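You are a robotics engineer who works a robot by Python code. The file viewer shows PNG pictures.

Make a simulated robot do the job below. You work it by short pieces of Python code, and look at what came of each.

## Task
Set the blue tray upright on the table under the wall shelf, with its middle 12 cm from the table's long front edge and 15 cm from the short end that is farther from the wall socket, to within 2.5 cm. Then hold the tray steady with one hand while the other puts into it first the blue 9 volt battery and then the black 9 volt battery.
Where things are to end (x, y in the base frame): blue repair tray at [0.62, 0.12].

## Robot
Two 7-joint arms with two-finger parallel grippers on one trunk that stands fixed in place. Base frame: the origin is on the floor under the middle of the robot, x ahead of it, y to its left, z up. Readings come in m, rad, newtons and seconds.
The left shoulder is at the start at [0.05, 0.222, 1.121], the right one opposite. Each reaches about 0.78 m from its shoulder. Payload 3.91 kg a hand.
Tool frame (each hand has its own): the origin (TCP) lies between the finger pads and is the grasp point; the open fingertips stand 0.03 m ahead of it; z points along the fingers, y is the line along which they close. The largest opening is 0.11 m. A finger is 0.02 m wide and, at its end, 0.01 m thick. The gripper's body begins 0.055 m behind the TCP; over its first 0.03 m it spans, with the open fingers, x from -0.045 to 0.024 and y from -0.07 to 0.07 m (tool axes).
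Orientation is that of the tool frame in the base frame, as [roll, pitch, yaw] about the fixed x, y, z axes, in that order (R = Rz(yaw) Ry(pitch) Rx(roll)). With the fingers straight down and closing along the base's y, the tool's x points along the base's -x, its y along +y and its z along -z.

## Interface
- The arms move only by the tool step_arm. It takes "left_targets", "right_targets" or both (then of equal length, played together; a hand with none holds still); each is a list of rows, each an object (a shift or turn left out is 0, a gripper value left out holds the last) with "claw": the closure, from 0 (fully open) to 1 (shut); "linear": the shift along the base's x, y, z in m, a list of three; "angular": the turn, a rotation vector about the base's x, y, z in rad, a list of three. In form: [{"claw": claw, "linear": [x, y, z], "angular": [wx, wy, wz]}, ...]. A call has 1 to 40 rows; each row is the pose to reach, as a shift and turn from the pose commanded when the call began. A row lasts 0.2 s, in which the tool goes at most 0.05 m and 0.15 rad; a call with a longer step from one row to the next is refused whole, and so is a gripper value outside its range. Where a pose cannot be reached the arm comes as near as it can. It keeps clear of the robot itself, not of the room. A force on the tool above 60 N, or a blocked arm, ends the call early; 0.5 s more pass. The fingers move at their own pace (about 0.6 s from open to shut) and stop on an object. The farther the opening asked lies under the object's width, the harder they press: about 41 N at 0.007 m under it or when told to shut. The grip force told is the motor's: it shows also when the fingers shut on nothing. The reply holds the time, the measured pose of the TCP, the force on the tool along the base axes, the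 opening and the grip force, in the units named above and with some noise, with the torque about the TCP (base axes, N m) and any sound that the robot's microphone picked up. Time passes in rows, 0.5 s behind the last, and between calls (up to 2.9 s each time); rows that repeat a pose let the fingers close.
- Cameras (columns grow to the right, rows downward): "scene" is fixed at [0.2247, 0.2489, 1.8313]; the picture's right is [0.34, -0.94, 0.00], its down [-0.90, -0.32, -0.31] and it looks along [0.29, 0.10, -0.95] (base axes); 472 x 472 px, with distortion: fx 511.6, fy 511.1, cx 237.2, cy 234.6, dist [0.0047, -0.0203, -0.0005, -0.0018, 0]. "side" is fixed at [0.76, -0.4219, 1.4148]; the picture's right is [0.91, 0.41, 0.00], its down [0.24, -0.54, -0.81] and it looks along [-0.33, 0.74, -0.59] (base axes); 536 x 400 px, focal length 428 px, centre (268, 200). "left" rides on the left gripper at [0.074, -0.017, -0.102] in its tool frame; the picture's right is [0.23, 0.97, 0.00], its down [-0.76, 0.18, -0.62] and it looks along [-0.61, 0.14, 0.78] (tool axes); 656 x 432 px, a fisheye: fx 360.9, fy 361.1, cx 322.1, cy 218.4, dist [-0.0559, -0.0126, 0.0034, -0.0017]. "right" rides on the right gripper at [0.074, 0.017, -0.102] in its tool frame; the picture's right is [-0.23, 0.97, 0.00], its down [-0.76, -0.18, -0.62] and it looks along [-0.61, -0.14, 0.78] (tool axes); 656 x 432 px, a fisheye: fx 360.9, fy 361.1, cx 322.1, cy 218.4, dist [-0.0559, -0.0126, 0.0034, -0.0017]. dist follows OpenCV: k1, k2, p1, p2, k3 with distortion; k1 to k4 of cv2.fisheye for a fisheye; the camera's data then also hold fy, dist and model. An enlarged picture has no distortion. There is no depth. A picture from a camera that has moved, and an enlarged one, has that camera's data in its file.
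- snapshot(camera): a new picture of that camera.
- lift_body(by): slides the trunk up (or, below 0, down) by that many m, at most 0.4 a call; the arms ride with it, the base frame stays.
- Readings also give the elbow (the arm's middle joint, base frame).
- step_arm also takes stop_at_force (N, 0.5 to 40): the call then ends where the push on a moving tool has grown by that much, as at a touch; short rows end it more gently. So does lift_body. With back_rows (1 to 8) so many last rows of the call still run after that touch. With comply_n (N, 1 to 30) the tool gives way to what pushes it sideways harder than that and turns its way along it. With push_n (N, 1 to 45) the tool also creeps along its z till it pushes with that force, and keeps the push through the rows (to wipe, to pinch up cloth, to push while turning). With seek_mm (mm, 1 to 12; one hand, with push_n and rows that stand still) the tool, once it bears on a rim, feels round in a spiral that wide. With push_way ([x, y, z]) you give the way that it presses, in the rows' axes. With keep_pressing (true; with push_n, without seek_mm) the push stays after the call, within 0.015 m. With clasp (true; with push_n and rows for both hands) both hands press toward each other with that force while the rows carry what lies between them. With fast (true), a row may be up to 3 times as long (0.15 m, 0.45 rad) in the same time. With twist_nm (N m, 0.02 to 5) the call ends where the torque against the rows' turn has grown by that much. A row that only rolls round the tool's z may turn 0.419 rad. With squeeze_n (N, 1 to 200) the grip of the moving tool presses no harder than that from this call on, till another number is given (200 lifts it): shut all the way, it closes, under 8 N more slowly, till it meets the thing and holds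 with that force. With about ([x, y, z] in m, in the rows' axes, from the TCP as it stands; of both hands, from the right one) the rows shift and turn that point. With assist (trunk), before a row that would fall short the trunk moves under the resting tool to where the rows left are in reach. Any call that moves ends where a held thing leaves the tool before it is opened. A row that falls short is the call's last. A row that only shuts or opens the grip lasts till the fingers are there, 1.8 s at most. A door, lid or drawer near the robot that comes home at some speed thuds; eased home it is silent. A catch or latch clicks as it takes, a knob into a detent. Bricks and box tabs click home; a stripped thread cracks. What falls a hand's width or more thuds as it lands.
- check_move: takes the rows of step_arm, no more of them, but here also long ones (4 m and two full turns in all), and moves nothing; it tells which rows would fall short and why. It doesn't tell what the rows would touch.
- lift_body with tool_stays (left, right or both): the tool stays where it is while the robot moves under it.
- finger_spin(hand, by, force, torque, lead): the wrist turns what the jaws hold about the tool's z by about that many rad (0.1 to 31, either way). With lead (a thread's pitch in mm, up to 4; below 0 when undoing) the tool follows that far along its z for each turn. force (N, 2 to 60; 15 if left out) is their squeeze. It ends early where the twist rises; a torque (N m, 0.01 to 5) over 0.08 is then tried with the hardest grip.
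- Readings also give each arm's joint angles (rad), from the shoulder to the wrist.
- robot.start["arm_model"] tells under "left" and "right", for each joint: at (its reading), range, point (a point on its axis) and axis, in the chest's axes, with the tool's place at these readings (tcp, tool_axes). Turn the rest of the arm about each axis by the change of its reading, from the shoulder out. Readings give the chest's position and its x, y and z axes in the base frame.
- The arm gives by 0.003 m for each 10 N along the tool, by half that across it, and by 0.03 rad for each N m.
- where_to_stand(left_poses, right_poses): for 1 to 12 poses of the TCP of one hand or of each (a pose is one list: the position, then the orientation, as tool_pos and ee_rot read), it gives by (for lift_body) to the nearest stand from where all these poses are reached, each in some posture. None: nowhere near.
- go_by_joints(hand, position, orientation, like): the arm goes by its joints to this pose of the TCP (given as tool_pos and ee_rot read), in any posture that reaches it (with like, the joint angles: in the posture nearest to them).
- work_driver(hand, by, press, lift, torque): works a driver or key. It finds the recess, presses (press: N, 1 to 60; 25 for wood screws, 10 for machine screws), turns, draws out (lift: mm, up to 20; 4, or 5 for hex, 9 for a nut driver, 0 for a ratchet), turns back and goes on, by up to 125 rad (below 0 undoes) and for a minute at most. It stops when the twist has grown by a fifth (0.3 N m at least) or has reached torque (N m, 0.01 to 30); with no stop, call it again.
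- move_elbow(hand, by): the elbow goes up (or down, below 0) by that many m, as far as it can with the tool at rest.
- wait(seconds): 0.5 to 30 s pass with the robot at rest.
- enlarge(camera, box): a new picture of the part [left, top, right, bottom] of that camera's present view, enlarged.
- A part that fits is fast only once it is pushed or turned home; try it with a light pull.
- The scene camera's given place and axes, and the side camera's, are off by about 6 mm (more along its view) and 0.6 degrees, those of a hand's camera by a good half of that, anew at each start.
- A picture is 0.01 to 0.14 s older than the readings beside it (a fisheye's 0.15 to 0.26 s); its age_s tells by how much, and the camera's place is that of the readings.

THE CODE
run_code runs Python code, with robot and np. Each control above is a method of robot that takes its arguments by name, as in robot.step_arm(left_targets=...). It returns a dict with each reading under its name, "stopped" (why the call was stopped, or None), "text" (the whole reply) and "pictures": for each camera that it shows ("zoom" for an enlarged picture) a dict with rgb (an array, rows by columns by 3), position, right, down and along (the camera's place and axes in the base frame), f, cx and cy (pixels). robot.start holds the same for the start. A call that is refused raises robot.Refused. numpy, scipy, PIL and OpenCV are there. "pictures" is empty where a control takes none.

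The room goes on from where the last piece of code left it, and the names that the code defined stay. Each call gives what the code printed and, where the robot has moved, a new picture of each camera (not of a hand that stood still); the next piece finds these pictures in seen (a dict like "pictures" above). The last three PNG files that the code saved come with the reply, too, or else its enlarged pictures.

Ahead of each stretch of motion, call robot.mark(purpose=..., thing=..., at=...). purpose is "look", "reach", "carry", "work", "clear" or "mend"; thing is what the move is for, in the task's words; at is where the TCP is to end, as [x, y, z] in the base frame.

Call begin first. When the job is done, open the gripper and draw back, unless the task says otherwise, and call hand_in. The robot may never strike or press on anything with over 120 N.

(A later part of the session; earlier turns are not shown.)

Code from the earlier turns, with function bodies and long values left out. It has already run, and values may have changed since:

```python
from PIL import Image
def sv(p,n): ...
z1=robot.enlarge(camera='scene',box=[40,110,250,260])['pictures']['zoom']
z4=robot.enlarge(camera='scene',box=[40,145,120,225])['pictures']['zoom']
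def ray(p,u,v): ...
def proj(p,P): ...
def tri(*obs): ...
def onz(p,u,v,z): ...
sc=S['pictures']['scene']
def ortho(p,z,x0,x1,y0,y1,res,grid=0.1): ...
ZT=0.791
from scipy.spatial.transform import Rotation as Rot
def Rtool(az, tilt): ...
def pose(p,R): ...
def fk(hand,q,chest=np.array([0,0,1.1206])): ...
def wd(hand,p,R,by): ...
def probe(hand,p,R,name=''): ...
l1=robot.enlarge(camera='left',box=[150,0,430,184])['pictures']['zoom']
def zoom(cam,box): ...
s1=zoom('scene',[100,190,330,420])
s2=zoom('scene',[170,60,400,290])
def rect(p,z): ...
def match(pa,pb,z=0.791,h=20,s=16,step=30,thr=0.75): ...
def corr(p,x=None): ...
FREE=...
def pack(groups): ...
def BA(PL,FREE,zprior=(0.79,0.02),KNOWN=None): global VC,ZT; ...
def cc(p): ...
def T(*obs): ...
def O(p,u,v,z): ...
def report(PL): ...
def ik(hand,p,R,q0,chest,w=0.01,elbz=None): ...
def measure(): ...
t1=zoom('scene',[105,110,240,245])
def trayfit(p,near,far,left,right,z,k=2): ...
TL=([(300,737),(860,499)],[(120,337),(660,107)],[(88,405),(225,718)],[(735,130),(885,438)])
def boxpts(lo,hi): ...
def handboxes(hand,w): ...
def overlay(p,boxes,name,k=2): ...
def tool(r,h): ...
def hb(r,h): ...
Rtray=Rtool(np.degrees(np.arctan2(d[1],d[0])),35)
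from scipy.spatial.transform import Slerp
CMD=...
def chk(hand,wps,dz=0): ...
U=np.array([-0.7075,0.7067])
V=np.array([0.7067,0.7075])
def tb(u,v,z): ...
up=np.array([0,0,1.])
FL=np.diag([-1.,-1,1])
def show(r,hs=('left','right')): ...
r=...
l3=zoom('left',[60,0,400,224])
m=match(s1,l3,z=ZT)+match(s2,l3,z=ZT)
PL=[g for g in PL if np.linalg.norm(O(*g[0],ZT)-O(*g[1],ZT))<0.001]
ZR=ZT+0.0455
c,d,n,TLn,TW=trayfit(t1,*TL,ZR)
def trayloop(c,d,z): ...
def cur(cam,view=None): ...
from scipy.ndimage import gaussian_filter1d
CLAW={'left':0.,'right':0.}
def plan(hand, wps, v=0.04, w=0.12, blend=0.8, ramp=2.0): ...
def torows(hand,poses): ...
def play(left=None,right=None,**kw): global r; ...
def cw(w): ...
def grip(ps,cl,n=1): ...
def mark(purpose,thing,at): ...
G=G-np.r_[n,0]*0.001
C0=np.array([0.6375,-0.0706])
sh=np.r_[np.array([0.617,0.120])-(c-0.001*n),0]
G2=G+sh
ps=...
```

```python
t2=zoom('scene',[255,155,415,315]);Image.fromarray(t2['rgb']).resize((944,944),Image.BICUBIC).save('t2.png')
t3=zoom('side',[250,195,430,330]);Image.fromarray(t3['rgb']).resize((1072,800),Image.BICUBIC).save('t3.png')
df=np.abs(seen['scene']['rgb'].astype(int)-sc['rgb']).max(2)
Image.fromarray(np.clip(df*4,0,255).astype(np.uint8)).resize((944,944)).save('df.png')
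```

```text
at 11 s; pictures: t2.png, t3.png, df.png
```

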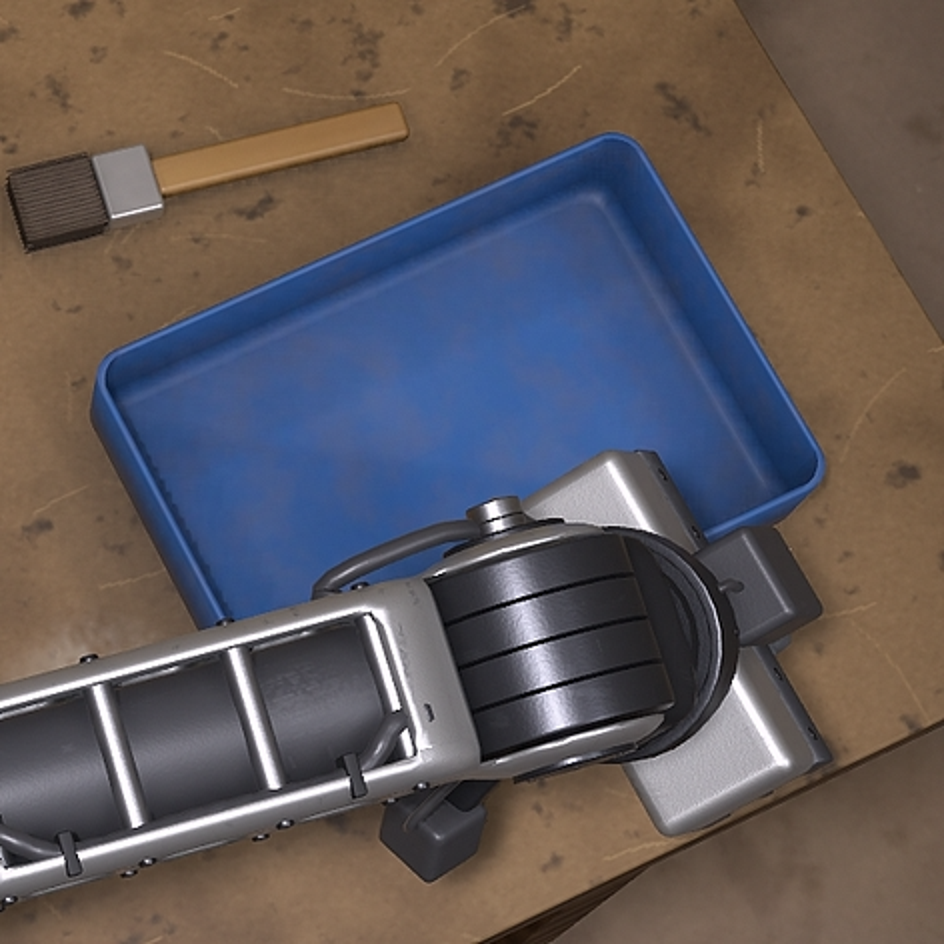

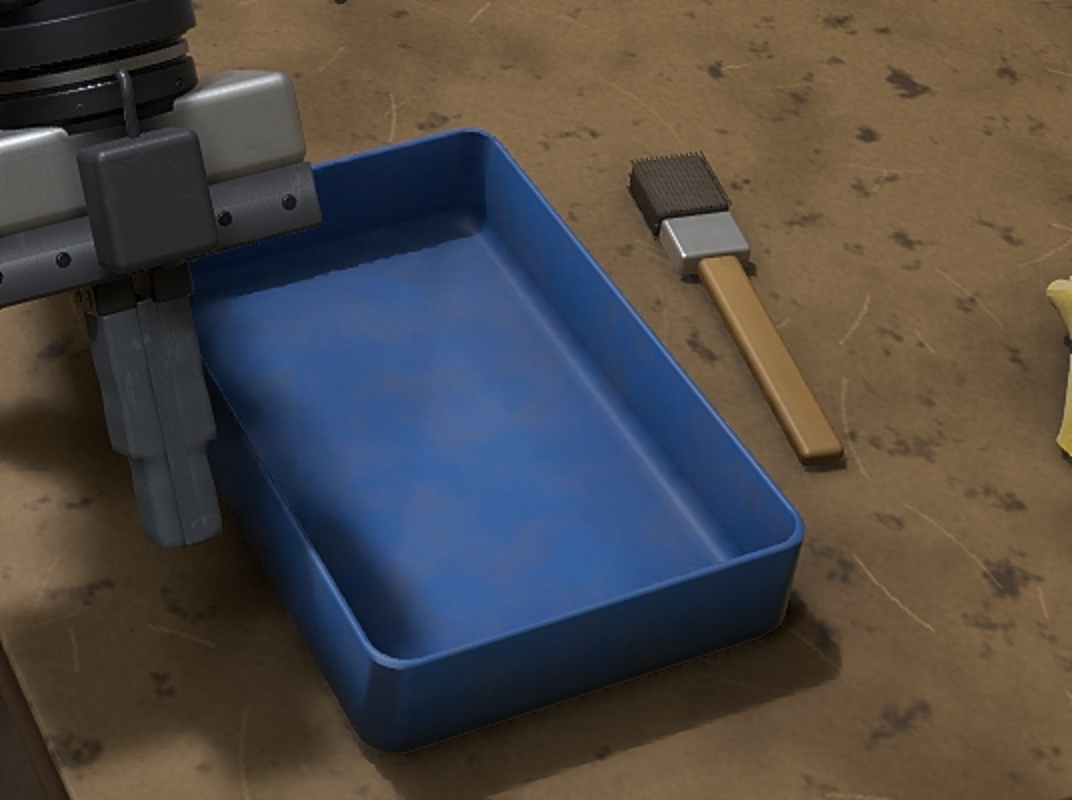

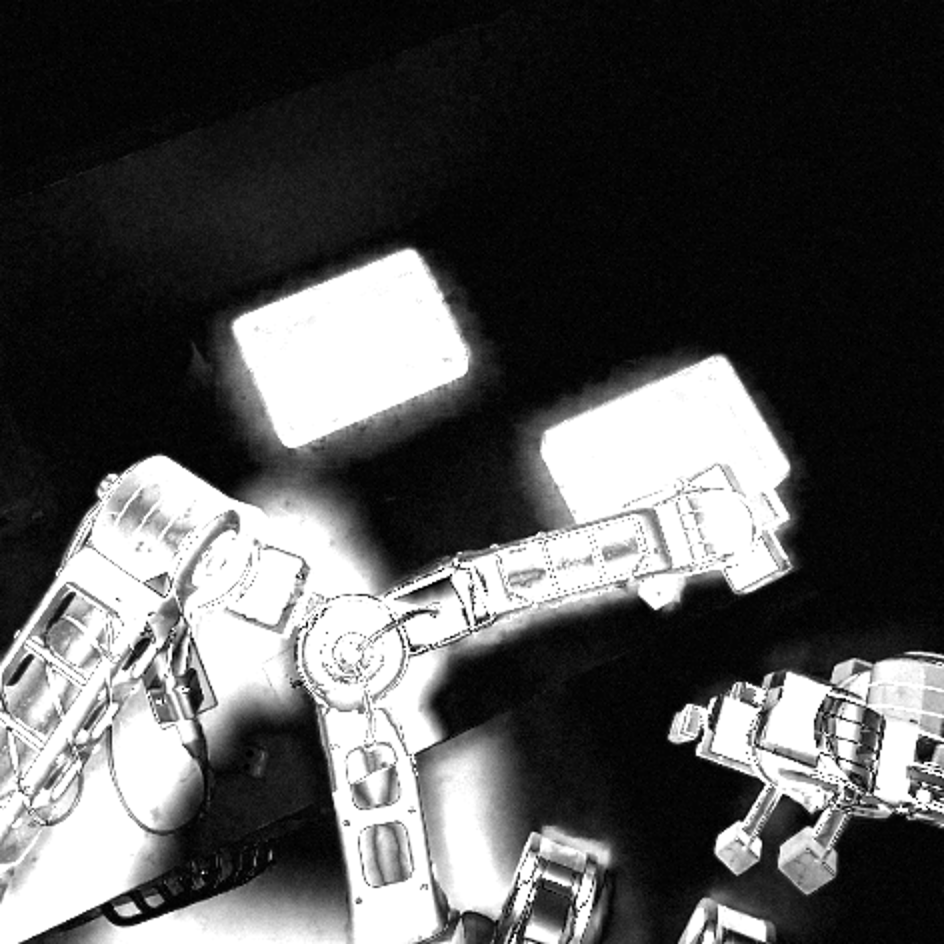

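```python
c2,d2_,n2,_,_=trayfit(t2,[(712,533),(805,490)],[(135,343),(585,141)],[(104,400),(215,600)],[(648,162),(812,440)],ZR)
print('u,v',(c2-C0)@U,(c2-C0)@V,'off',np.linalg.norm(c2-[.62,.12]))
for a,b in [((104,358),(486,132)),((626,137),(800,530)),((821,473),(388,664))]:
    print(T((t2,a[0]/2-.25,a[1]/2-.25),(t3,b[0]/2-.25,b[1]/2-.25)))
```

```text
tray [0.6164 0.179 ] -44.77585470719127 0.2174244174842123 0.14856136527749753 near mid [0.5641 0.1263]
u,v 0.1913250648904963 0.16173332928382114 off 0.05914805207770414
(array([0.5951, 0.3035, 0.8244]), [0.0006, 0.0006])
(array([0.7413, 0.1534, 0.8251]), [0.0004, 0.0004])
(array([0.642 , 0.0542, 0.8228]), [0.0004, 0.0004])
at 11 s; pictures: none, as the robot has not moved
```

```python
Rtray=Rtool(-44.8,35)
G3=np.r_[c2-n2*0.0742-d2_*0.012,ZR-0.006]
ps=plan('left',[(np.r_[(CMD['left'][0]*.6+G3*.4)[:2],0.870],Rtray,cw(0.02)),(np.r_[G3[:2],0.868],Rtray,cw(0.035)),(G3,Rtray,cw(0.03))],v=0.02,blend=0.5)
print(chk('left',ps))
mark('mend','blue tray',G3)
play(left=grip(ps,1.0,3));
```

```text
every row is in reach
rows 11
t 14.4 stopped None chest [0.0003, 0.0007, 0.961]
left p [0.5565, 0.1345, 0.8177] err [ 0.0008 -0.0003 -0.0011] rot err [-0.002 -0.001 -0.   ] F [-0.6, -0.1, -0.5] M [0.01, -0.03, -0.04] w 0.0024 41.0 
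   q [1.738, 0.766, -1.763, 1.637, 1.634, -0.878, 0.093] elbow [0.2739, 0.4157, 0.9974]
right p [0.3376, 0.0434, 0.9371] err [-0.001   0.0001  0.    ] rot err [-0.001  0.001 -0.001] F [0.0, -0.6, 0.6] M [0.01, -0.01, 0.0] w 0.1103 0.1 
   q [1.833, 0.101, -1.288, 1.653, -1.274, 1.847, -1.51] elbow [0.335, -0.2328, 1.0415]
  > left joints allow a turn about the tool's z of: [2.967, -2.967]
at 14 s; pictures: scene, left, side
```

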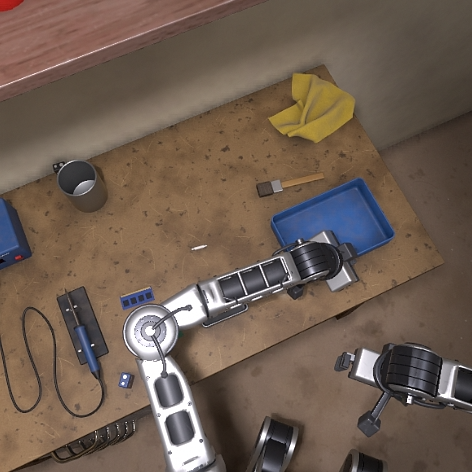

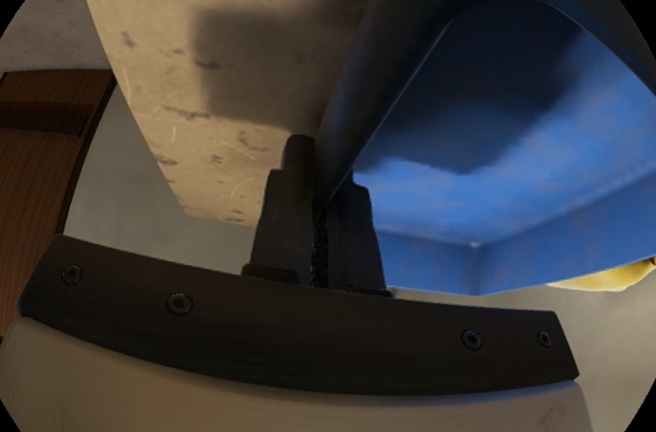

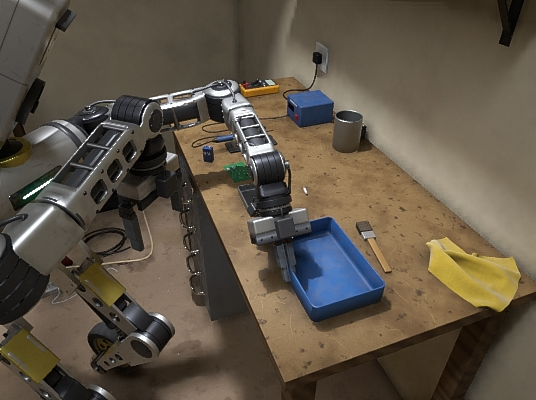

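```python
G4=G3+np.r_[np.array([0.617,0.120])-c2,0]
ps=plan('left',[(G3+[0,-.006,.005],Rtray,None,.6),(G4+[0,.006,.005],Rtray),(G4,Rtray,None,.5)],v=0.018,blend=0.5)
mark('mend','blue tray',G4)
play(left=ps);
t4=zoom('scene',[270,160,430,320]);overlay(t4,[trayloop(np.array([.617,.12]),d2_,ZR)],'a.png')
```

```text
rows 7
t 16.1 stopped None chest [0.0003, 0.0006, 0.9615]
left p [0.5561, 0.0745, 0.8179] err [-0.0001 -0.0013 -0.0009] rot err [-0.003 -0.     0.001] F [0.5, 1.1, -1.5] M [0.0, 0.06, 0.0] w 0.0024 41.1 
   q [1.745, 0.616, -1.775, 1.611, 1.567, -0.866, 0.251] elbow [0.302, 0.3775, 1.002]
right p [0.3376, 0.0434, 0.9374] err [-0.001   0.0001  0.0003] rot err [-0.001  0.001 -0.001] F [0.8, -0.2, 0.6] M [-0.02, 0.0, 0.03] w 0.1103 0.0 
   q [1.833, 0.101, -1.288, 1.653, -1.276, 1.847, -1.51] elbow [0.335, -0.2324, 1.0443]
  > left joints allow a turn about the tool's z of: [3.142, -2.793]
at 16 s; pictures: scene, left, side, a.png
```

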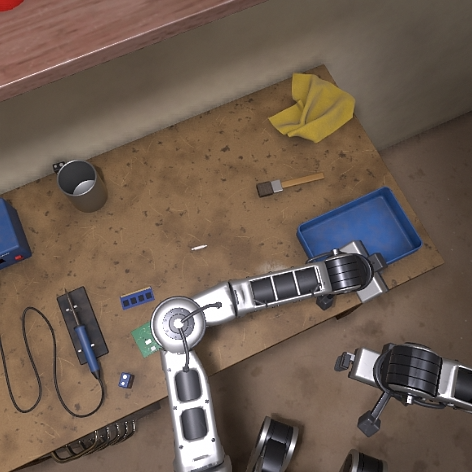

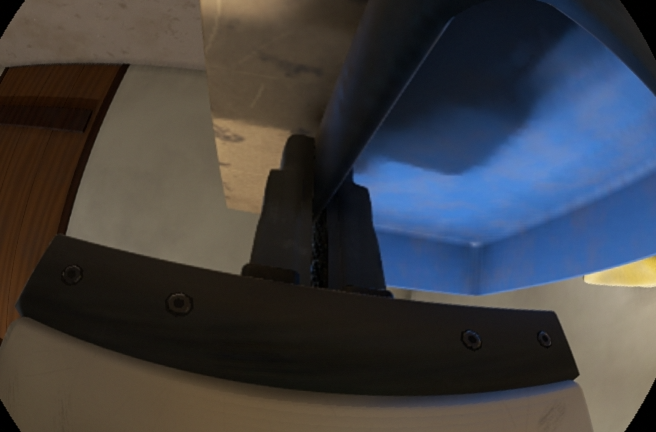

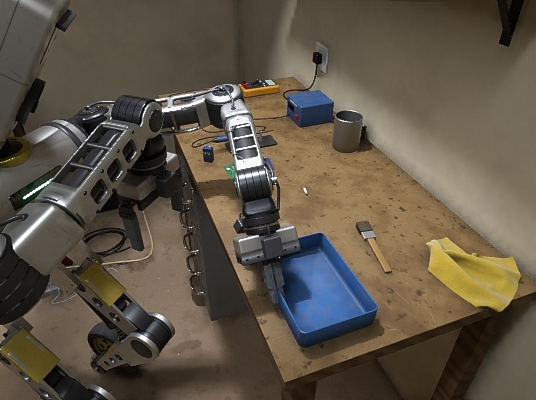

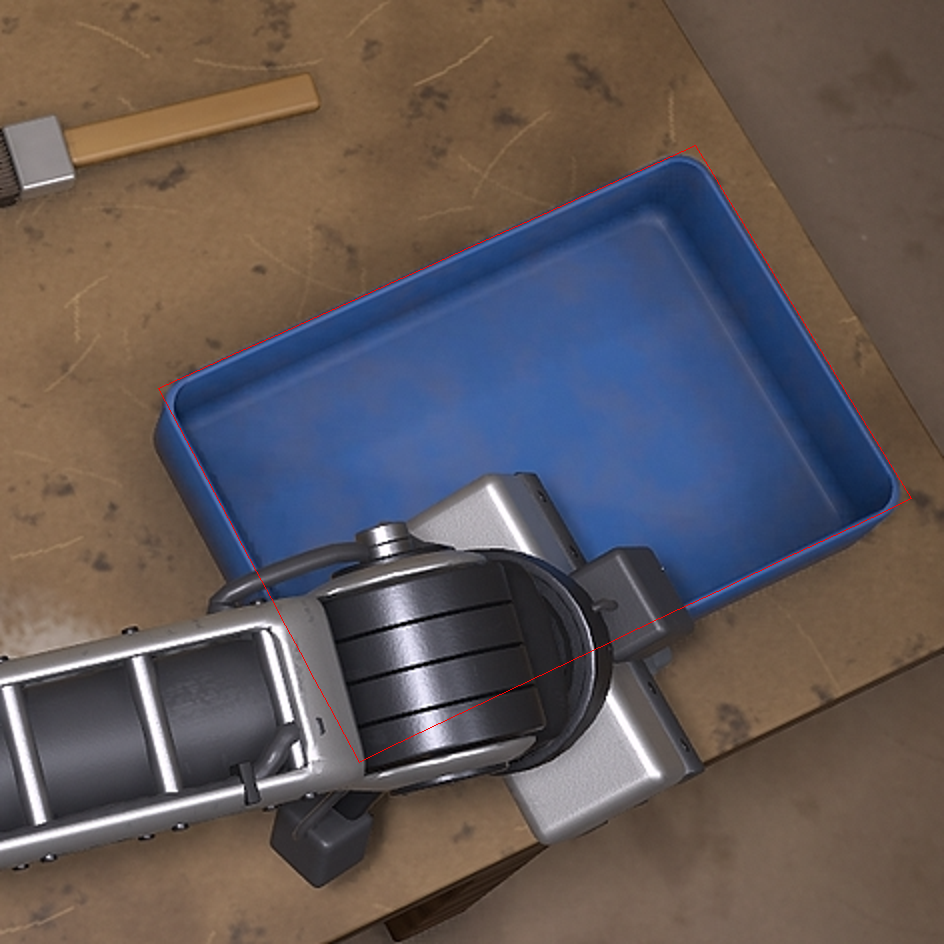

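```python
BB=np.array([0.1879,0.461,ZT]);Rb=Rtool(7,10)
GB=BB+[0,0,0.032]-0.012*Rb[:,2]
preB=GB-0.075*Rb[:,2]
ps=[(G4,Rtray,cw(0.025))]*2
CLAW['left']=cw(0.025)
lift=G4-0.07*Rtray[:,2]
ps+=plan('left',[(lift,Rtray)],v=0.03,ramp=1.5)
print(chk('left',[(lift,Rtray),(preB,Rb),(GB,Rb)]))
mark('clear','blue tray',lift)
play(left=ps)
if not r['stopped']:
    ps=plan('left',[(lift*.75+preB*.25+[0,0,.025],Rtool(-32,29),cw(0.04)),(preB,Rb,cw(0.05))],v=0.045)
    t=chk('left',ps+[(GB,Rb)]);print(t)
    if t.startswith('every'):
        mark('reach','blue 9 volt battery',GB)
        play(left=ps)
```

```text
every row is in reach
rows 6
t 18.0 stopped None chest [0.0003, 0.0007, 0.9614]
left p [0.5273, 0.1065, 0.876] err [-0.0004  0.0024 -0.0001] rot err [-0.003 -0.     0.001] F [0.8, -0.1, 0.3] M [-0.01, 0.01, 0.02] w 0.0258 0.1 
   q [1.847, 0.749, -1.707, 1.742, 1.642, -0.991, 0.239] elbow [0.2729, 0.4098, 1.0221]
right p [0.3376, 0.0434, 0.9372] err [-0.001   0.0001  0.0001] rot err [-0.001  0.001 -0.001] F [-0.1, 0.0, 0.5] M [0.01, -0.02, 0.0] w 0.1103 0.1 
   q [1.831, 0.101, -1.288, 1.653, -1.276, 1.847, -1.51] elbow [0.3372, -0.2338, 1.0454]
  > left joints allow a turn about the tool's z of: [3.142, -2.793]
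every row is in reach
rows 14
t 21.3 stopped None chest [0.0004, 0.0007, 0.9613]
left p [0.1732, 0.46, 0.8962] err [ 0.0003  0.0008 -0.0008] rot err [-0.004 -0.003 -0.004] F [-0.3, 0.0, 0.7] M [0.03, 0.02, 0.0] w 0.0486 0.0 
   q [1.868, 2.173, -1.201, 2.286, 1.822, -1.969, 0.264] elbow [-0.098, 0.4782, 0.9207]
right p [0.3376, 0.0434, 0.937] err [-0.001   0.0001 -0.0001] rot err [-0.001  0.001 -0.001] F [0.9, 0.0, -0.3] M [0.02, -0.01, -0.02] w 0.1103 0.1 
   q [1.831, 0.101, -1.288, 1.653, -1.276, 1.847, -1.51] elbow [0.3358, -0.232, 1.0423]
  > left joints allow a turn about the tool's z of: [3.142, -2.793]
at 21 s; pictures: scene, left, side
```

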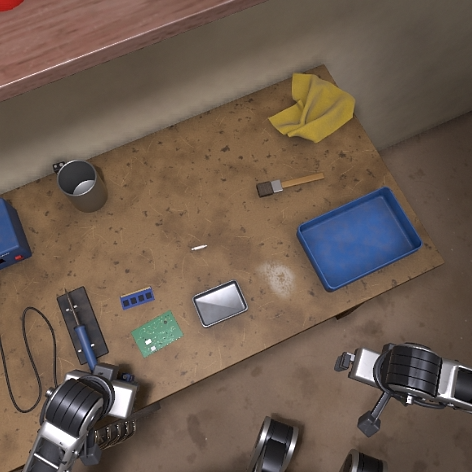

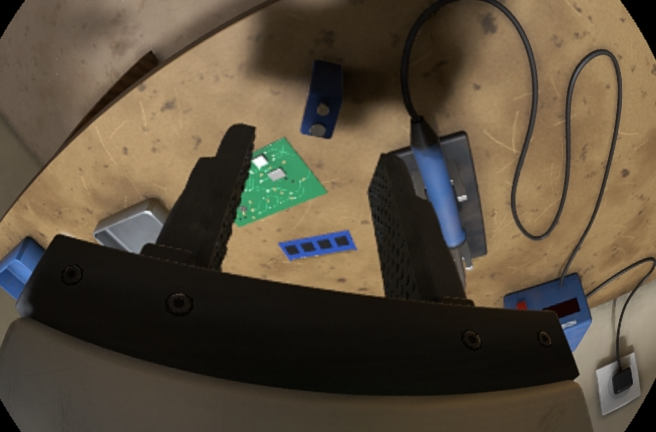

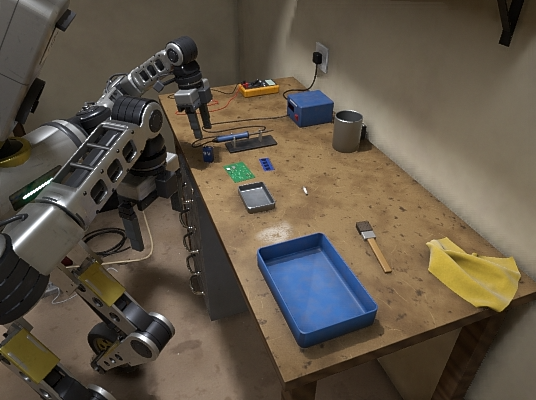

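```python
l4=zoom('left',[120,20,440,230]);l4['view']=2
l5=zoom('left',[270,50,370,150]);l5['view']=2
m=match(s1,l4,z=ZT)+match(l1,l4,z=ZT);print(len(m),np.median([O(*o[1],ZT)-O(*o[0],ZT) for o in m],0))
def batbox(P,az): return boxpts([-.0133,-.0087,0],[.0133,.0087,.0455])@Rot.from_euler('z',az,degrees=True).as_matrix().T+P
overlay(l5,[batbox(BB,7.6)],'a.png',k=1)
t4=zoom('scene',[280,160,440,320]);overlay(t4,[trayloop(np.array([.617,.12]),d2_,ZR)],'b.png')
Rh=Rtool(45.2,48)@FL
GH=tb(0.0407,0.078,0.8225);preH=GH-0.075*Rh[:,2]+[0,0,.012]
print(wd('right',GH,Rh,-.16))
psR=plan('right',[(preH,Rh,cw(0.04)),(GH,Rh,cw(0.03),.5)],v=0.04,w=0.135)
print(len(psR),chk('right',psR))
```

```text
numpy/_core/fromnumeric.py:3860: RuntimeWarning: Mean of empty slice.
  return _methods._mean(a, axis=axis, dtype=dtype,
numpy/_core/_methods.py:144: RuntimeWarning: invalid value encountered in scalar divide
  ret = ret.dtype.type(ret / rcount)
0 nan
0.5319607833950468
25 every row is in reach
at 21 s; pictures: scene, side, a.png, b.png
```

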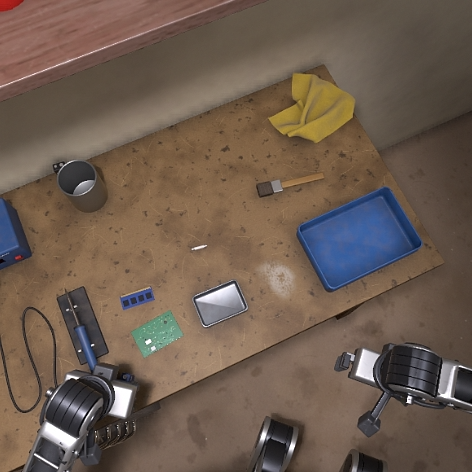

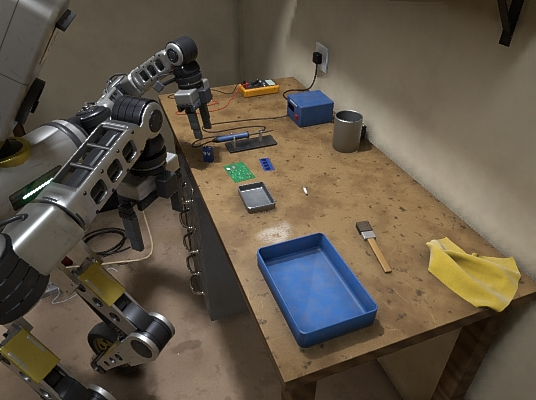

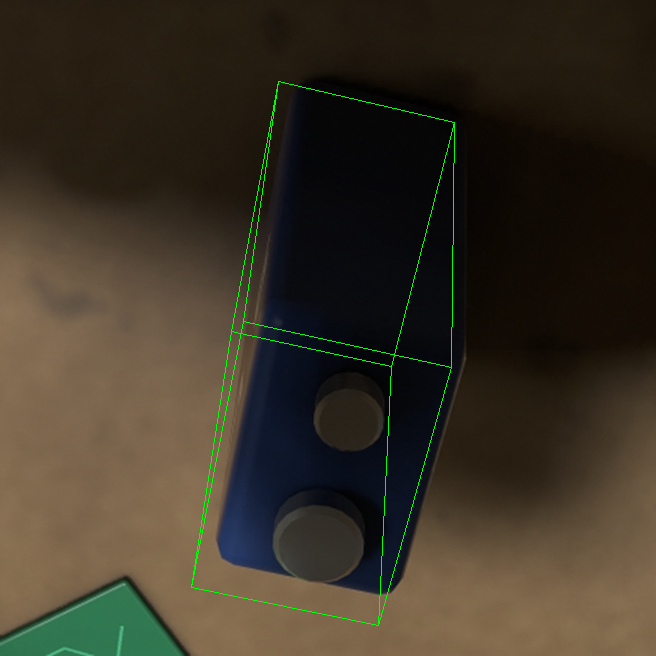

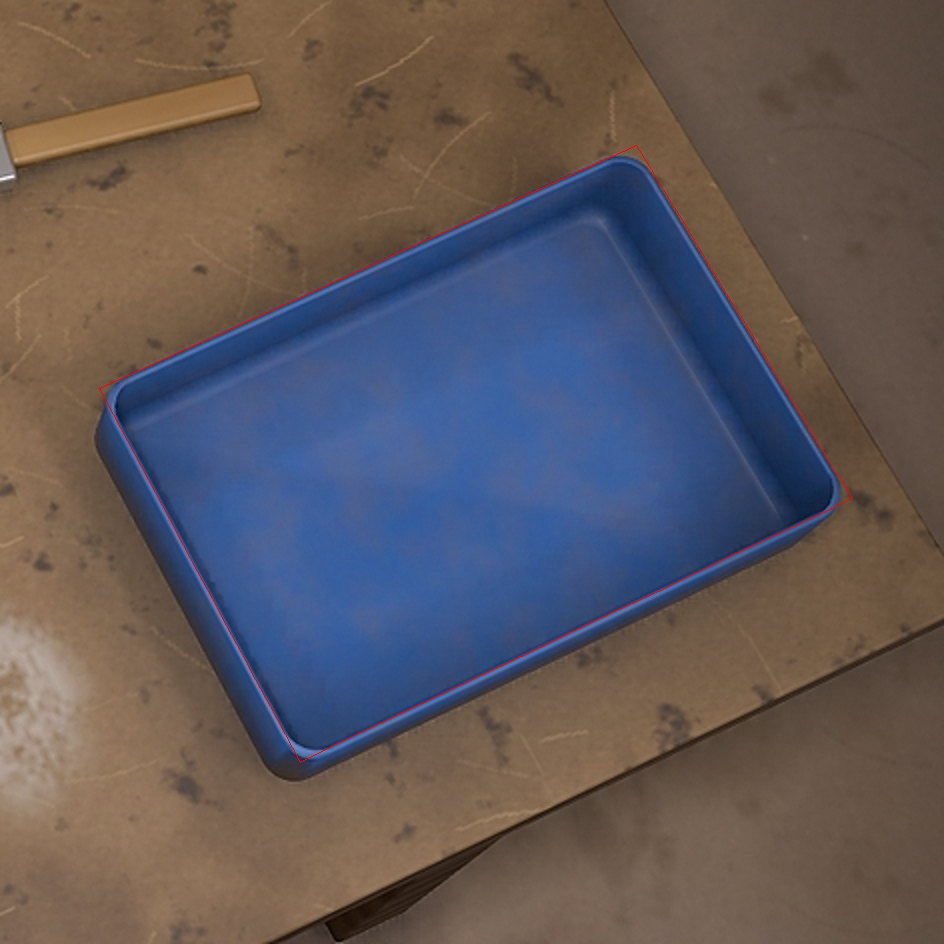

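```python
GH=tb(0.0412,0.083,0.8225);preH=GH-0.075*Rh[:,2]+[0,0,.012]
psR=plan('right',[(preH,Rh,cw(0.04)),(GH,Rh,cw(0.03),.5)],v=0.04,w=0.135)
mark('reach','blue tray',GH)
play(right=grip(psR,1.0,3));
```

```text
rows 28
t 27.5 stopped None chest [0.0003, 0.0007, 0.9615]
left p [0.1734, 0.4597, 0.8962] err [ 0.0005  0.0005 -0.0008] rot err [-0.003 -0.001 -0.004] F [0.4, -0.4, 0.4] M [0.03, -0.03, 0.02] w 0.0486 0.1 
   q [1.868, 2.173, -1.203, 2.286, 1.82, -1.969, 0.265] elbow [-0.0979, 0.4773, 0.9244]
right p [0.6673, 0.0181, 0.8228] err [0.0003 0.0009 0.0003] rot err [ 0.001 -0.001 -0.001] F [0.5, 0.1, -0.4] M [-0.02, -0.02, 0.03] w 0.0024 40.7 
   q [1.506, 0.211, -1.478, 0.972, -1.634, 0.763, -0.047] elbow [0.3478, -0.2643, 0.9419]
  > right joints allow a turn about the tool's z of: [2.967, -2.967]
at 28 s; pictures: scene, right, side
```

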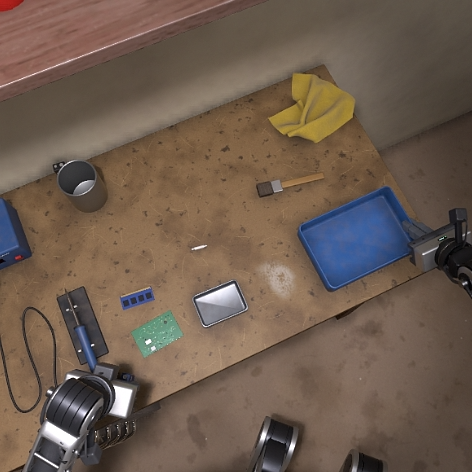

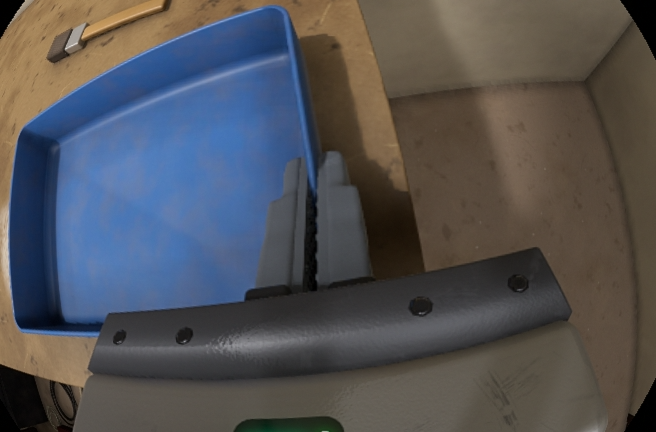

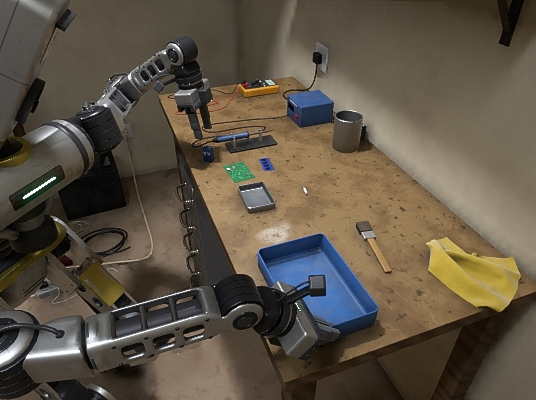

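```python
BB=np.array([0.1872,0.4615,ZT])
GB=BB+[0,0,0.028]-0.012*Rb[:,2]
ps=plan('left',[(GB,Rb,cw(0.04))],v=0.022)
mark('reach','blue 9 volt battery',GB)
play(left=grip(ps,1.0,3));
```

```text
rows 9
t 30.0 stopped None chest [-0.0003, 0.0003, 0.9627]
left p [0.1859, 0.4607, 0.8182] err [ 0.0008 -0.0005 -0.0009] rot err [-0.005  0.002 -0.004] F [0.1, 0.5, -0.1] M [-0.04, -0.04, 0.01] w 0.0165 41.2 
   q [1.663, 2.29, -1.431, 2.358, 1.649, -1.592, 0.19] elbow [-0.1301, 0.4605, 0.9505]
right p [0.6673, 0.0182, 0.8228] err [0.0003 0.001  0.0003] rot err [ 0.001 -0.001 -0.001] F [0.2, -0.3, -0.2] M [-0.02, 0.01, 0.05] w 0.0024 40.5 
   q [1.504, 0.211, -1.478, 0.972, -1.635, 0.761, -0.047] elbow [0.3458, -0.266, 0.9439]
  > left joints allow a turn about the tool's z of: [3.142, -2.793]
at 30 s; pictures: scene, left, side
```

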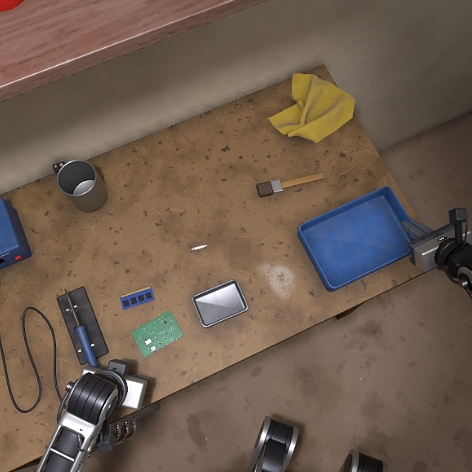

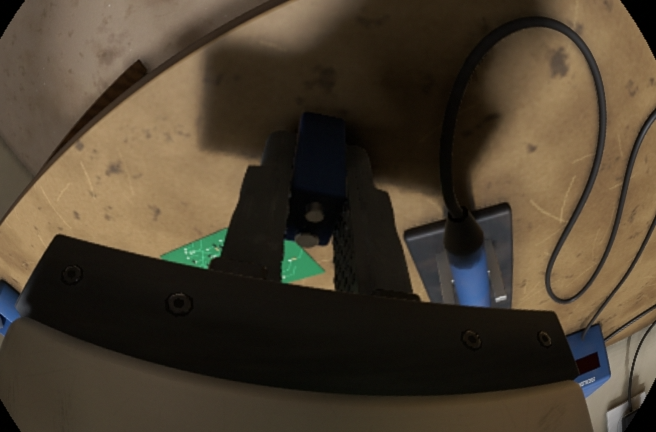

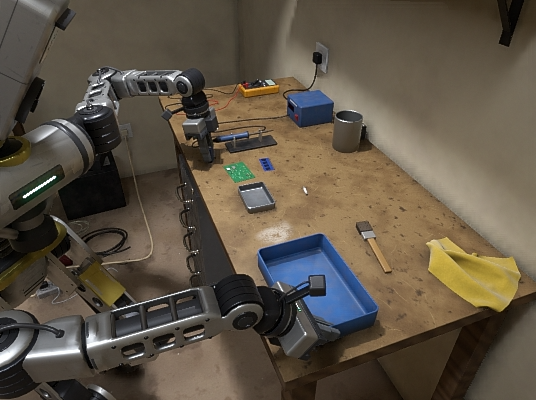

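```python
Rb2=Rtool(-45,10)
PB=tb(0.178,0.088,GB[2])
ps=plan('left',[(GB+[.008,-.006,.05],Rb,None,.6),(GB*.7+PB*.3+.072*up,Rtool(-10,10)),(PB+.075*up,Rb2),(PB+.011*up,Rb2,None,.55)],v=0.04)
t=chk('left',ps);print(t)
if t.startswith('every'):
    mark('carry','blue 9 volt battery',PB+.003*up)
    play(left=ps)
    if not r['stopped']:
        play(left=[(PB+z*up,Rb2,1.0) for z in (.008,.006,.0045,.003,.002,.001,0,-.001)],stop_at_force=3)
```

```text
every row is in reach
rows 20
t 34.5 stopped None chest [0.0005, 0.0008, 0.9618]
left p [0.5732, 0.1178, 0.8296] err [-0.0006  0.0003 -0.0005] rot err [-0.001  0.001 -0.002] F [0.5, 0.7, -0.5] M [0.02, 0.0, -0.01] w 0.0165 41.1 
   q [1.559, 0.405, -1.346, 1.175, 1.48, -1.595, -0.028] elbow [0.3296, 0.321, 0.9625]
right p [0.6673, 0.0182, 0.8228] err [0.0003 0.001  0.0003] rot err [ 0.001 -0.001 -0.001] F [-0.1, 0.0, -0.6] M [0.02, -0.03, 0.04] w 0.0024 41.3 
   q [1.508, 0.211, -1.477, 0.972, -1.634, 0.764, -0.045] elbow [0.3453, -0.2672, 0.9416]
  > left joints allow a turn about the tool's z of: [2.967, -2.967]
rows 8
t 36.2 stopped stopped in row 6 (left hand): the force on the tool changed by as much as was asked; the commanded pose now lies on the row's line, as far along as the tool got chest [0.0005, 0.0008, 0.9617]
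left p [0.5731, 0.1168, 0.8217] err [0. 0. 0.] rot err [-0.001  0.003 -0.003] F [0.1, 0.0, 0.3] M [0.01, 0.04, 0.02] w 0.0165 40.9 
   q [1.545, 0.401, -1.347, 1.173, 1.473, -1.585, -0.028] elbow [0.332, 0.3198, 0.9577]
right p [0.6673, 0.0182, 0.8228] err [0.0003 0.001  0.0003] rot err [ 0.001 -0.001 -0.001] F [-0.3, 0.4, -0.3] M [-0.04, -0.02, 0.01] w 0.0024 40.8 
   q [1.508, 0.211, -1.478, 0.972, -1.634, 0.764, -0.045] elbow [0.3453, -0.2672, 0.9416]
  > left joints allow a turn about the tool's z of: [2.967, -2.967]
  > stopped in row 6 (left hand): the force on the tool changed by as much as was asked; the commanded pose now lies on the row's line, as far along as the tool got
at 36 s; pictures: scene, left, side
```

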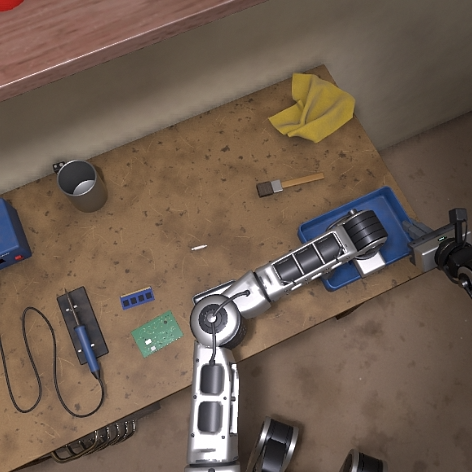

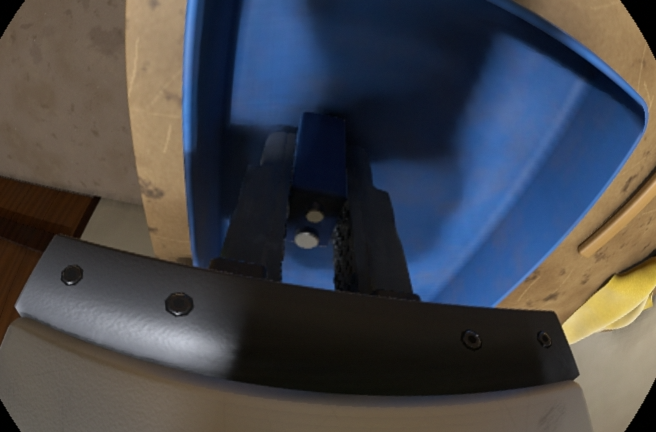

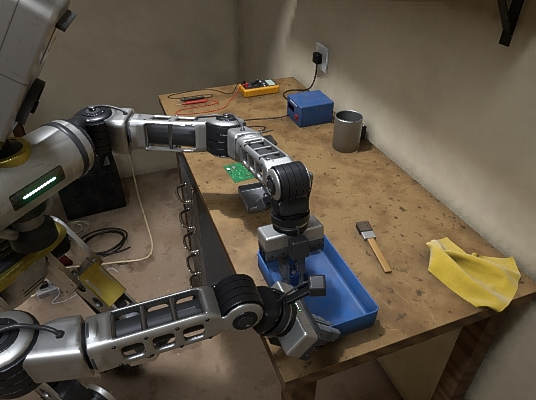

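```python
rim=np.array([O(z4,*uv,0.8786) for uv in [(101,195),(333,190),(222,86),(205,299)]]);CU=np.array([0.518,0.6985,ZT])
print(np.linalg.norm(rim[:,:2]-CU[:2],axis=1))
p=CMD['left'][0]
ps=[(p,Rb2,cw(0.034))]*2;CLAW['left']=cw(0.034)
lift=p-0.062*Rb2[:,2]
ps+=plan('left',[(lift,Rb2)],v=0.028,ramp=1.5)
mark('clear','blue 9 volt battery',lift)
play(left=ps)
Rc=Rtool(45,45)
GC=np.r_[CU[:2],0.853]-0.005*Rc[:,2];preC=GC-0.085*Rc[:,2]
if not r['stopped']:
    ps=plan('left',[(lift*.7+preC*.3+[-.02,0,.02],Rtool(-18,20),cw(0.06)),(preC,Rc,0.0)],v=0.045,w=0.135)
    t=chk('left',ps+[(GC,Rc)]);print(t)
    if t.startswith('every'):
        mark('reach','steel cup in front of the black 9 volt battery',GC)
        play(left=ps)
```

```text
[0.0396 0.0397 0.04   0.0396]
rows 6
t 38.1 stopped None chest [0.0005, 0.0008, 0.9618]
left p [0.5662, 0.1251, 0.8828] err [0.0007 0.0007 0.    ] rot err [-0.001  0.002 -0.003] F [-0.7, -0.1, -0.1] M [-0.01, -0.01, 0.01] w 0.0337 0.0 
   q [1.639, 0.41, -1.292, 1.168, 1.515, -1.703, -0.031] elbow [0.3275, 0.3227, 0.9856]
right p [0.6673, 0.0182, 0.8228] err [0.0003 0.001  0.0003] rot err [ 0.001 -0.001 -0.001] F [0.0, 0.2, 0.3] M [0.01, -0.04, 0.03] w 0.0024 41.4 
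   q [1.508, 0.211, -1.478, 0.972, -1.634, 0.764, -0.045] elbow [0.3453, -0.2672, 0.9416]
  > left joints allow a turn about the tool's z of: [2.967, -2.967]
every row is in reach
rows 15
t 41.5 stopped None chest [0.0005, 0.0008, 0.9616]
left p [0.4751, 0.6528, 0.9171] err [ 0.0021 -0.0007  0.0005] rot err [-0.004 -0.002 -0.006] F [1.2, -0.4, 1.0] M [0.01, 0.03, 0.05] w 0.1084 0.0 
   q [1.477, 1.442, -1.148, 1.368, 1.002, -1.269, 0.688] elbow [0.1078, 0.5156, 0.9615]
right p [0.6673, 0.0182, 0.8228] err [0.0003 0.001  0.0003] rot err [ 0.001 -0.001 -0.001] F [-0.4, 0.4, 0.2] M [-0.01, -0.04, 0.01] w 0.0024 40.8 
   q [1.508, 0.211, -1.477, 0.972, -1.634, 0.764, -0.047] elbow [0.3453, -0.2672, 0.9416]
  > left joints allow a turn about the tool's z of: [3.665, -2.269]
at 41 s; pictures: scene, left, side
```

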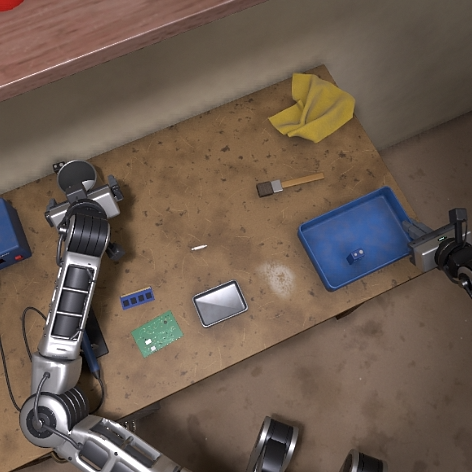

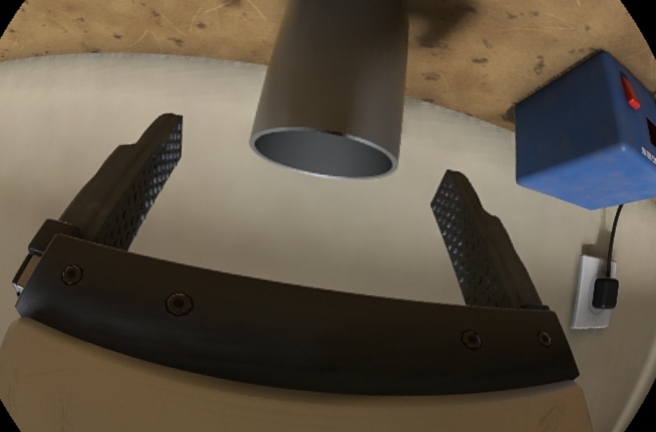

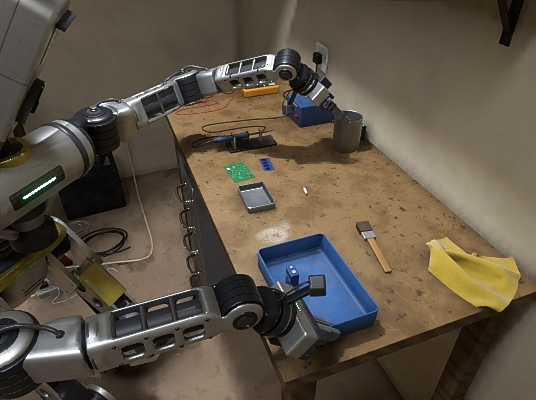

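```python
def circ(P,rad,z): a=np.linspace(0,2*np.pi,60);return np.c_[P[0]+rad*np.cos(a),P[1]+rad*np.sin(a),np.full(60,z)]
overlay(cur('left',3),[circ(CU,.0397,.8786),circ(CU,.0397,ZT)]+hb(r,'left')[1:3],'a.png')
K=np.array([O(z4,*uv,0.8268) for uv in [(91,125),(125,116)]]);KB=np.r_[K.mean(0)[:2],ZT];print(KB,np.degrees(np.arctan2(*(K[1]-K[0])[1::-1])))
W=np.array([0.5709,0.7695,0]);nW=np.array([0.7085,0.7057,0]);print('to wall',(W-KB)@nW)
def blackpose(az,t,s,h):
    R=Rtool(az,t);a=np.radians(az);return KB+[s*np.cos(a),s*np.sin(a),h]-0.03*R[:,2],R
for az in (37,39,41):
  for t in (58,60,62,64):
    p,R=blackpose(az,t,0.004,0.029);Bx=[B@R.T+p for B in handboxes('left',0.042)]
    print(az,t,round(wd('left',p,R,-.16),4),'cam clear',round(Bx[0][:,2].min()-ZT,4),'wall clear',round(min(((W-B)@nW).min() for B in Bx),4),chk('left',[(p-0.08*R[:,2],R),(p,R)])[:110])
```

```text
[0.546  0.7725 0.7793] -53.27366247442045
to wall 0.015551978953625296
37 58 0.5638 cam clear 0.0196 wall clear 0.0021 every row is in reach
37 60 0.5604 cam clear 0.0134 wall clear 0.0024 every row is in reach
37 62 0.5574 cam clear 0.0073 wall clear 0.0027 every row is in reach
37 64 0.5547 cam clear 0.0011 wall clear 0.003 every row is in reach
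39 58 0.5623 cam clear 0.0196 wall clear 0.0031 every row is in reach
39 60 0.5589 cam clear 0.0134 wall clear 0.0034 every row is in reach
39 62 0.5559 cam clear 0.0073 wall clear 0.0037 every row is in reach
39 64 0.5531 cam clear 0.0011 wall clear 0.004 every row is in reach
41 58 0.5612 cam clear 0.0196 wall clear 0.0042 every row is in reach
41 60 0.5577 cam clear 0.0134 wall clear 0.0045 every row is in reach
41 62 0.5546 cam clear 0.0073 wall clear 0.0048 every row is in reach
41 64 0.5518 cam clear 0.0011 wall clear 0.0051 every row is in reach
at 41 s; pictures: scene, side, a.png
```

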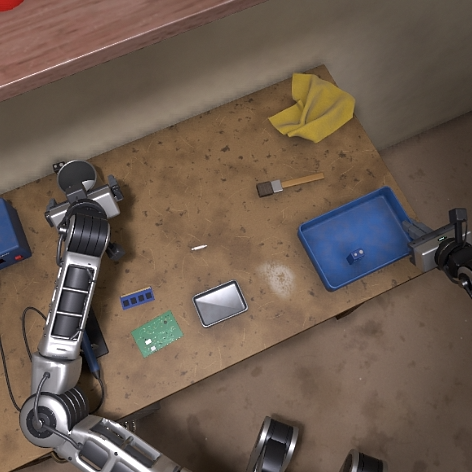

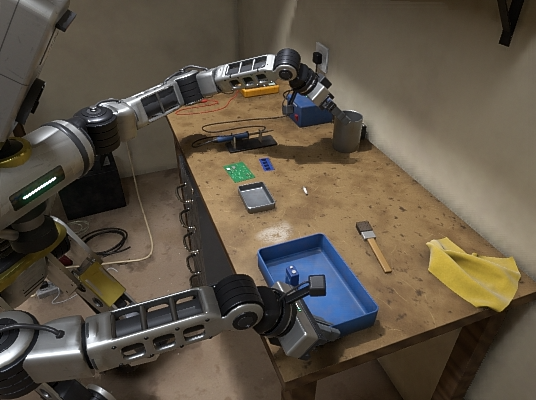

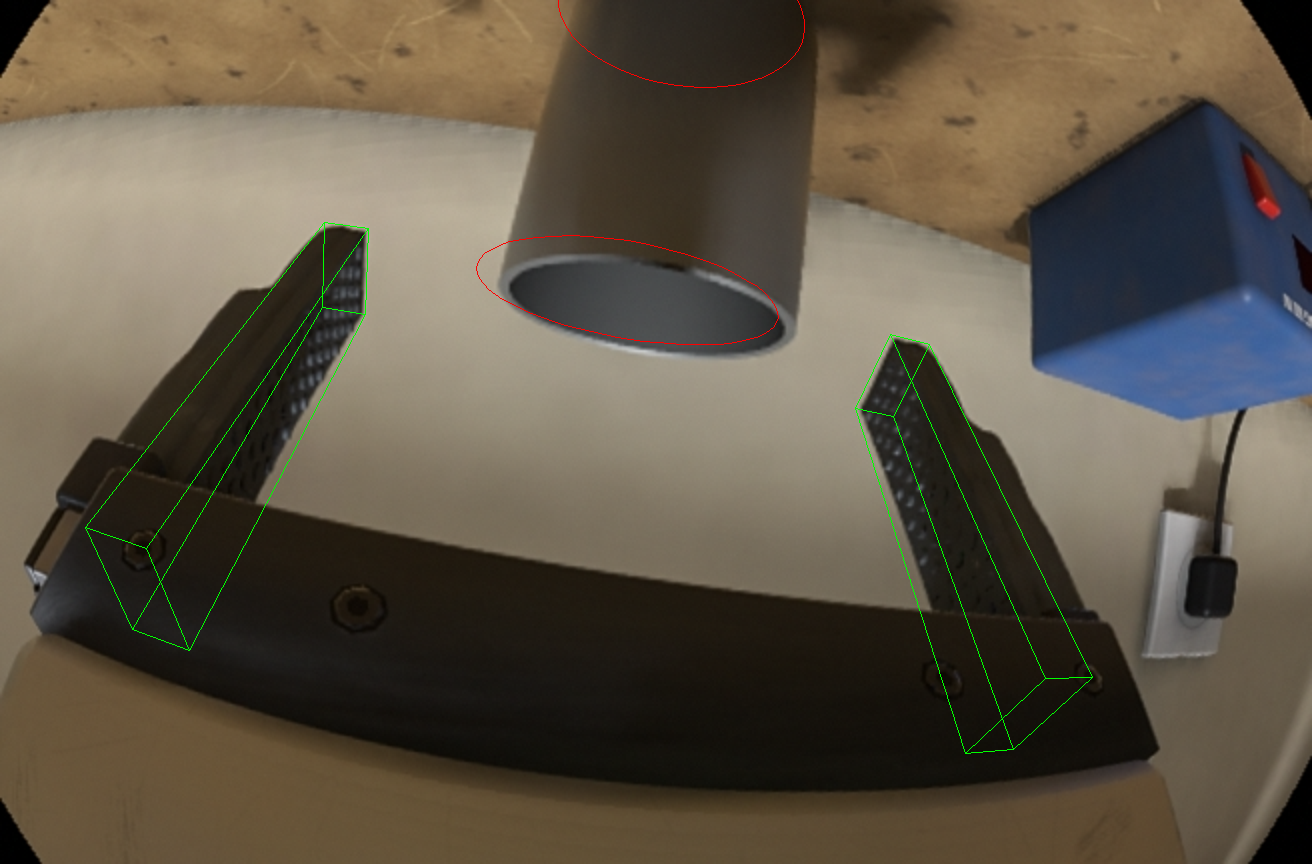

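```python
l6=zoom('left',[230,80,420,205]);l6['view']=3
l7=zoom('left',[20,0,290,110]);l7['view']=3
l8=zoom('left',[390,0,620,140]);l8['view']=3
m=match(z1,l8,z=ZT,h=12,step=12,thr=.8)+match(z1,l7,z=ZT,h=12,step=12,thr=.8)
s3=zoom('scene',[0,90,240,300])
m=match(s3,l8,z=ZT,h=14,step=18,thr=.8)+match(s3,l7,z=ZT,h=14,step=18,thr=.8)
print(len(m),np.median([O(*o[1],ZT)-O(*o[0],ZT) for o in m],0))
L3=cur('left',3);print(L3['position'],l6['position'])
FREE[1].append((l5,318,543));FREE[2].append((l5,348,419))
PL+=m;BA(PL,FREE);PL=[g for g in PL if np.linalg.norm(O(*g[0],ZT)-O(*g[1],ZT))<0.001];BA(PL,FREE);print(VC)
measure()
cu=T(*FREE[4])[0]
overlay(l6,[circ(cu,.0397,cu[2])],'a.png',k=1)
```

```text
70 [0.0026 0.0079 0.    ]
[0.397  0.5543 0.9382] [0.397  0.5543 0.9382]
scene [ 0.0019 -0.0002 -0.0035 -0.0008  0.0014 -0.0014]
side [-0.0067  0.0004 -0.002   0.0045  0.0022 -0.0048]
left [ 0.003   0.0015  0.0017  0.0021 -0.0006  0.0054]
right [ 0.0037  0.0063  0.0026 -0.0004 -0.001  -0.007 ]
ZT 0.7789754479866232 0.0017096400264823633 rms 0.0001820501675985486
scene [ 0.0018 -0.0002 -0.0036 -0.0009  0.0014 -0.0016]
side [-0.0067  0.0004 -0.002   0.0044  0.0022 -0.0049]
left [ 0.0029  0.0017  0.0018  0.0021 -0.0008  0.0053]
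right [ 0.0037  0.0063  0.0026 -0.0005 -0.0011 -0.0071]
ZT 0.7788969363845358 0.0017127263198504102 rms 0.0001567889449539577
{('left', np.int64(0)): array([ 0.0002,  0.0024, -0.0014,  0.0014, -0.0006,  0.0002]), ('left', np.int64(1)): array([-0.002 ,  0.0019, -0.0015, -0.0002,  0.0006,  0.0003]), ('left', np.int64(2)): array([-0.0001,  0.    ,  0.    ,  0.    ,  0.0002,  0.    ]), ('left', np.int64(3)): array([ 0.0026, -0.006 ,  0.0043, -0.0007, -0.0002, -0.0004]), ('right', np.int64(0)): array([ 0.0006,  0.001 ,  0.0005, -0.0001, -0.0002, -0.0002])}
(array([0.4876, 0.4322, 0.7819]), [0.001, 0.0007, 0.0007, 0.0006])
(array([0.1903, 0.4631, 0.827 ]), [0.0006, 0.0003, 0.0004, 0.0002, 0.0002])
(array([0.1777, 0.4613, 0.8269]), [0.0006, 0.0004, 0.0003, 0.0])
(array([0.5477, 0.7716, 0.8266]), [0.0005, 0.0005])
(array([0.5154, 0.7018, 0.8787]), [0.0005, 0.0005])
(array([0.5989, 0.6631, 0.8251]), [0.0006, 0.0006])
(array([0.7482, 0.5107, 0.8279]), [0.0006, 0.0006])
(array([0.6458, 0.41  , 0.8233]), [0.0001, 0.0001])
(array([0.4955, 0.5614, 0.826 ]), [0.0001, 0.0001])
corner [ 0.6372 -0.0712  0.7789] front [0.3645 0.1999 0.7789] [0.0976 0.4852 0.7789] [0.4398 0.1244 0.7789] side [0.8849 0.1755 0.7789]
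back edge [0.5157 0.8256 0.7789] [0.6509 0.6905 0.7789] [0.8833 0.4583 0.7789] [0.5685 0.7732 0.7789] [0.6641 0.6738 0.7789] [0.8508 0.494  0.7789]
at 41 s; pictures: a.png
```

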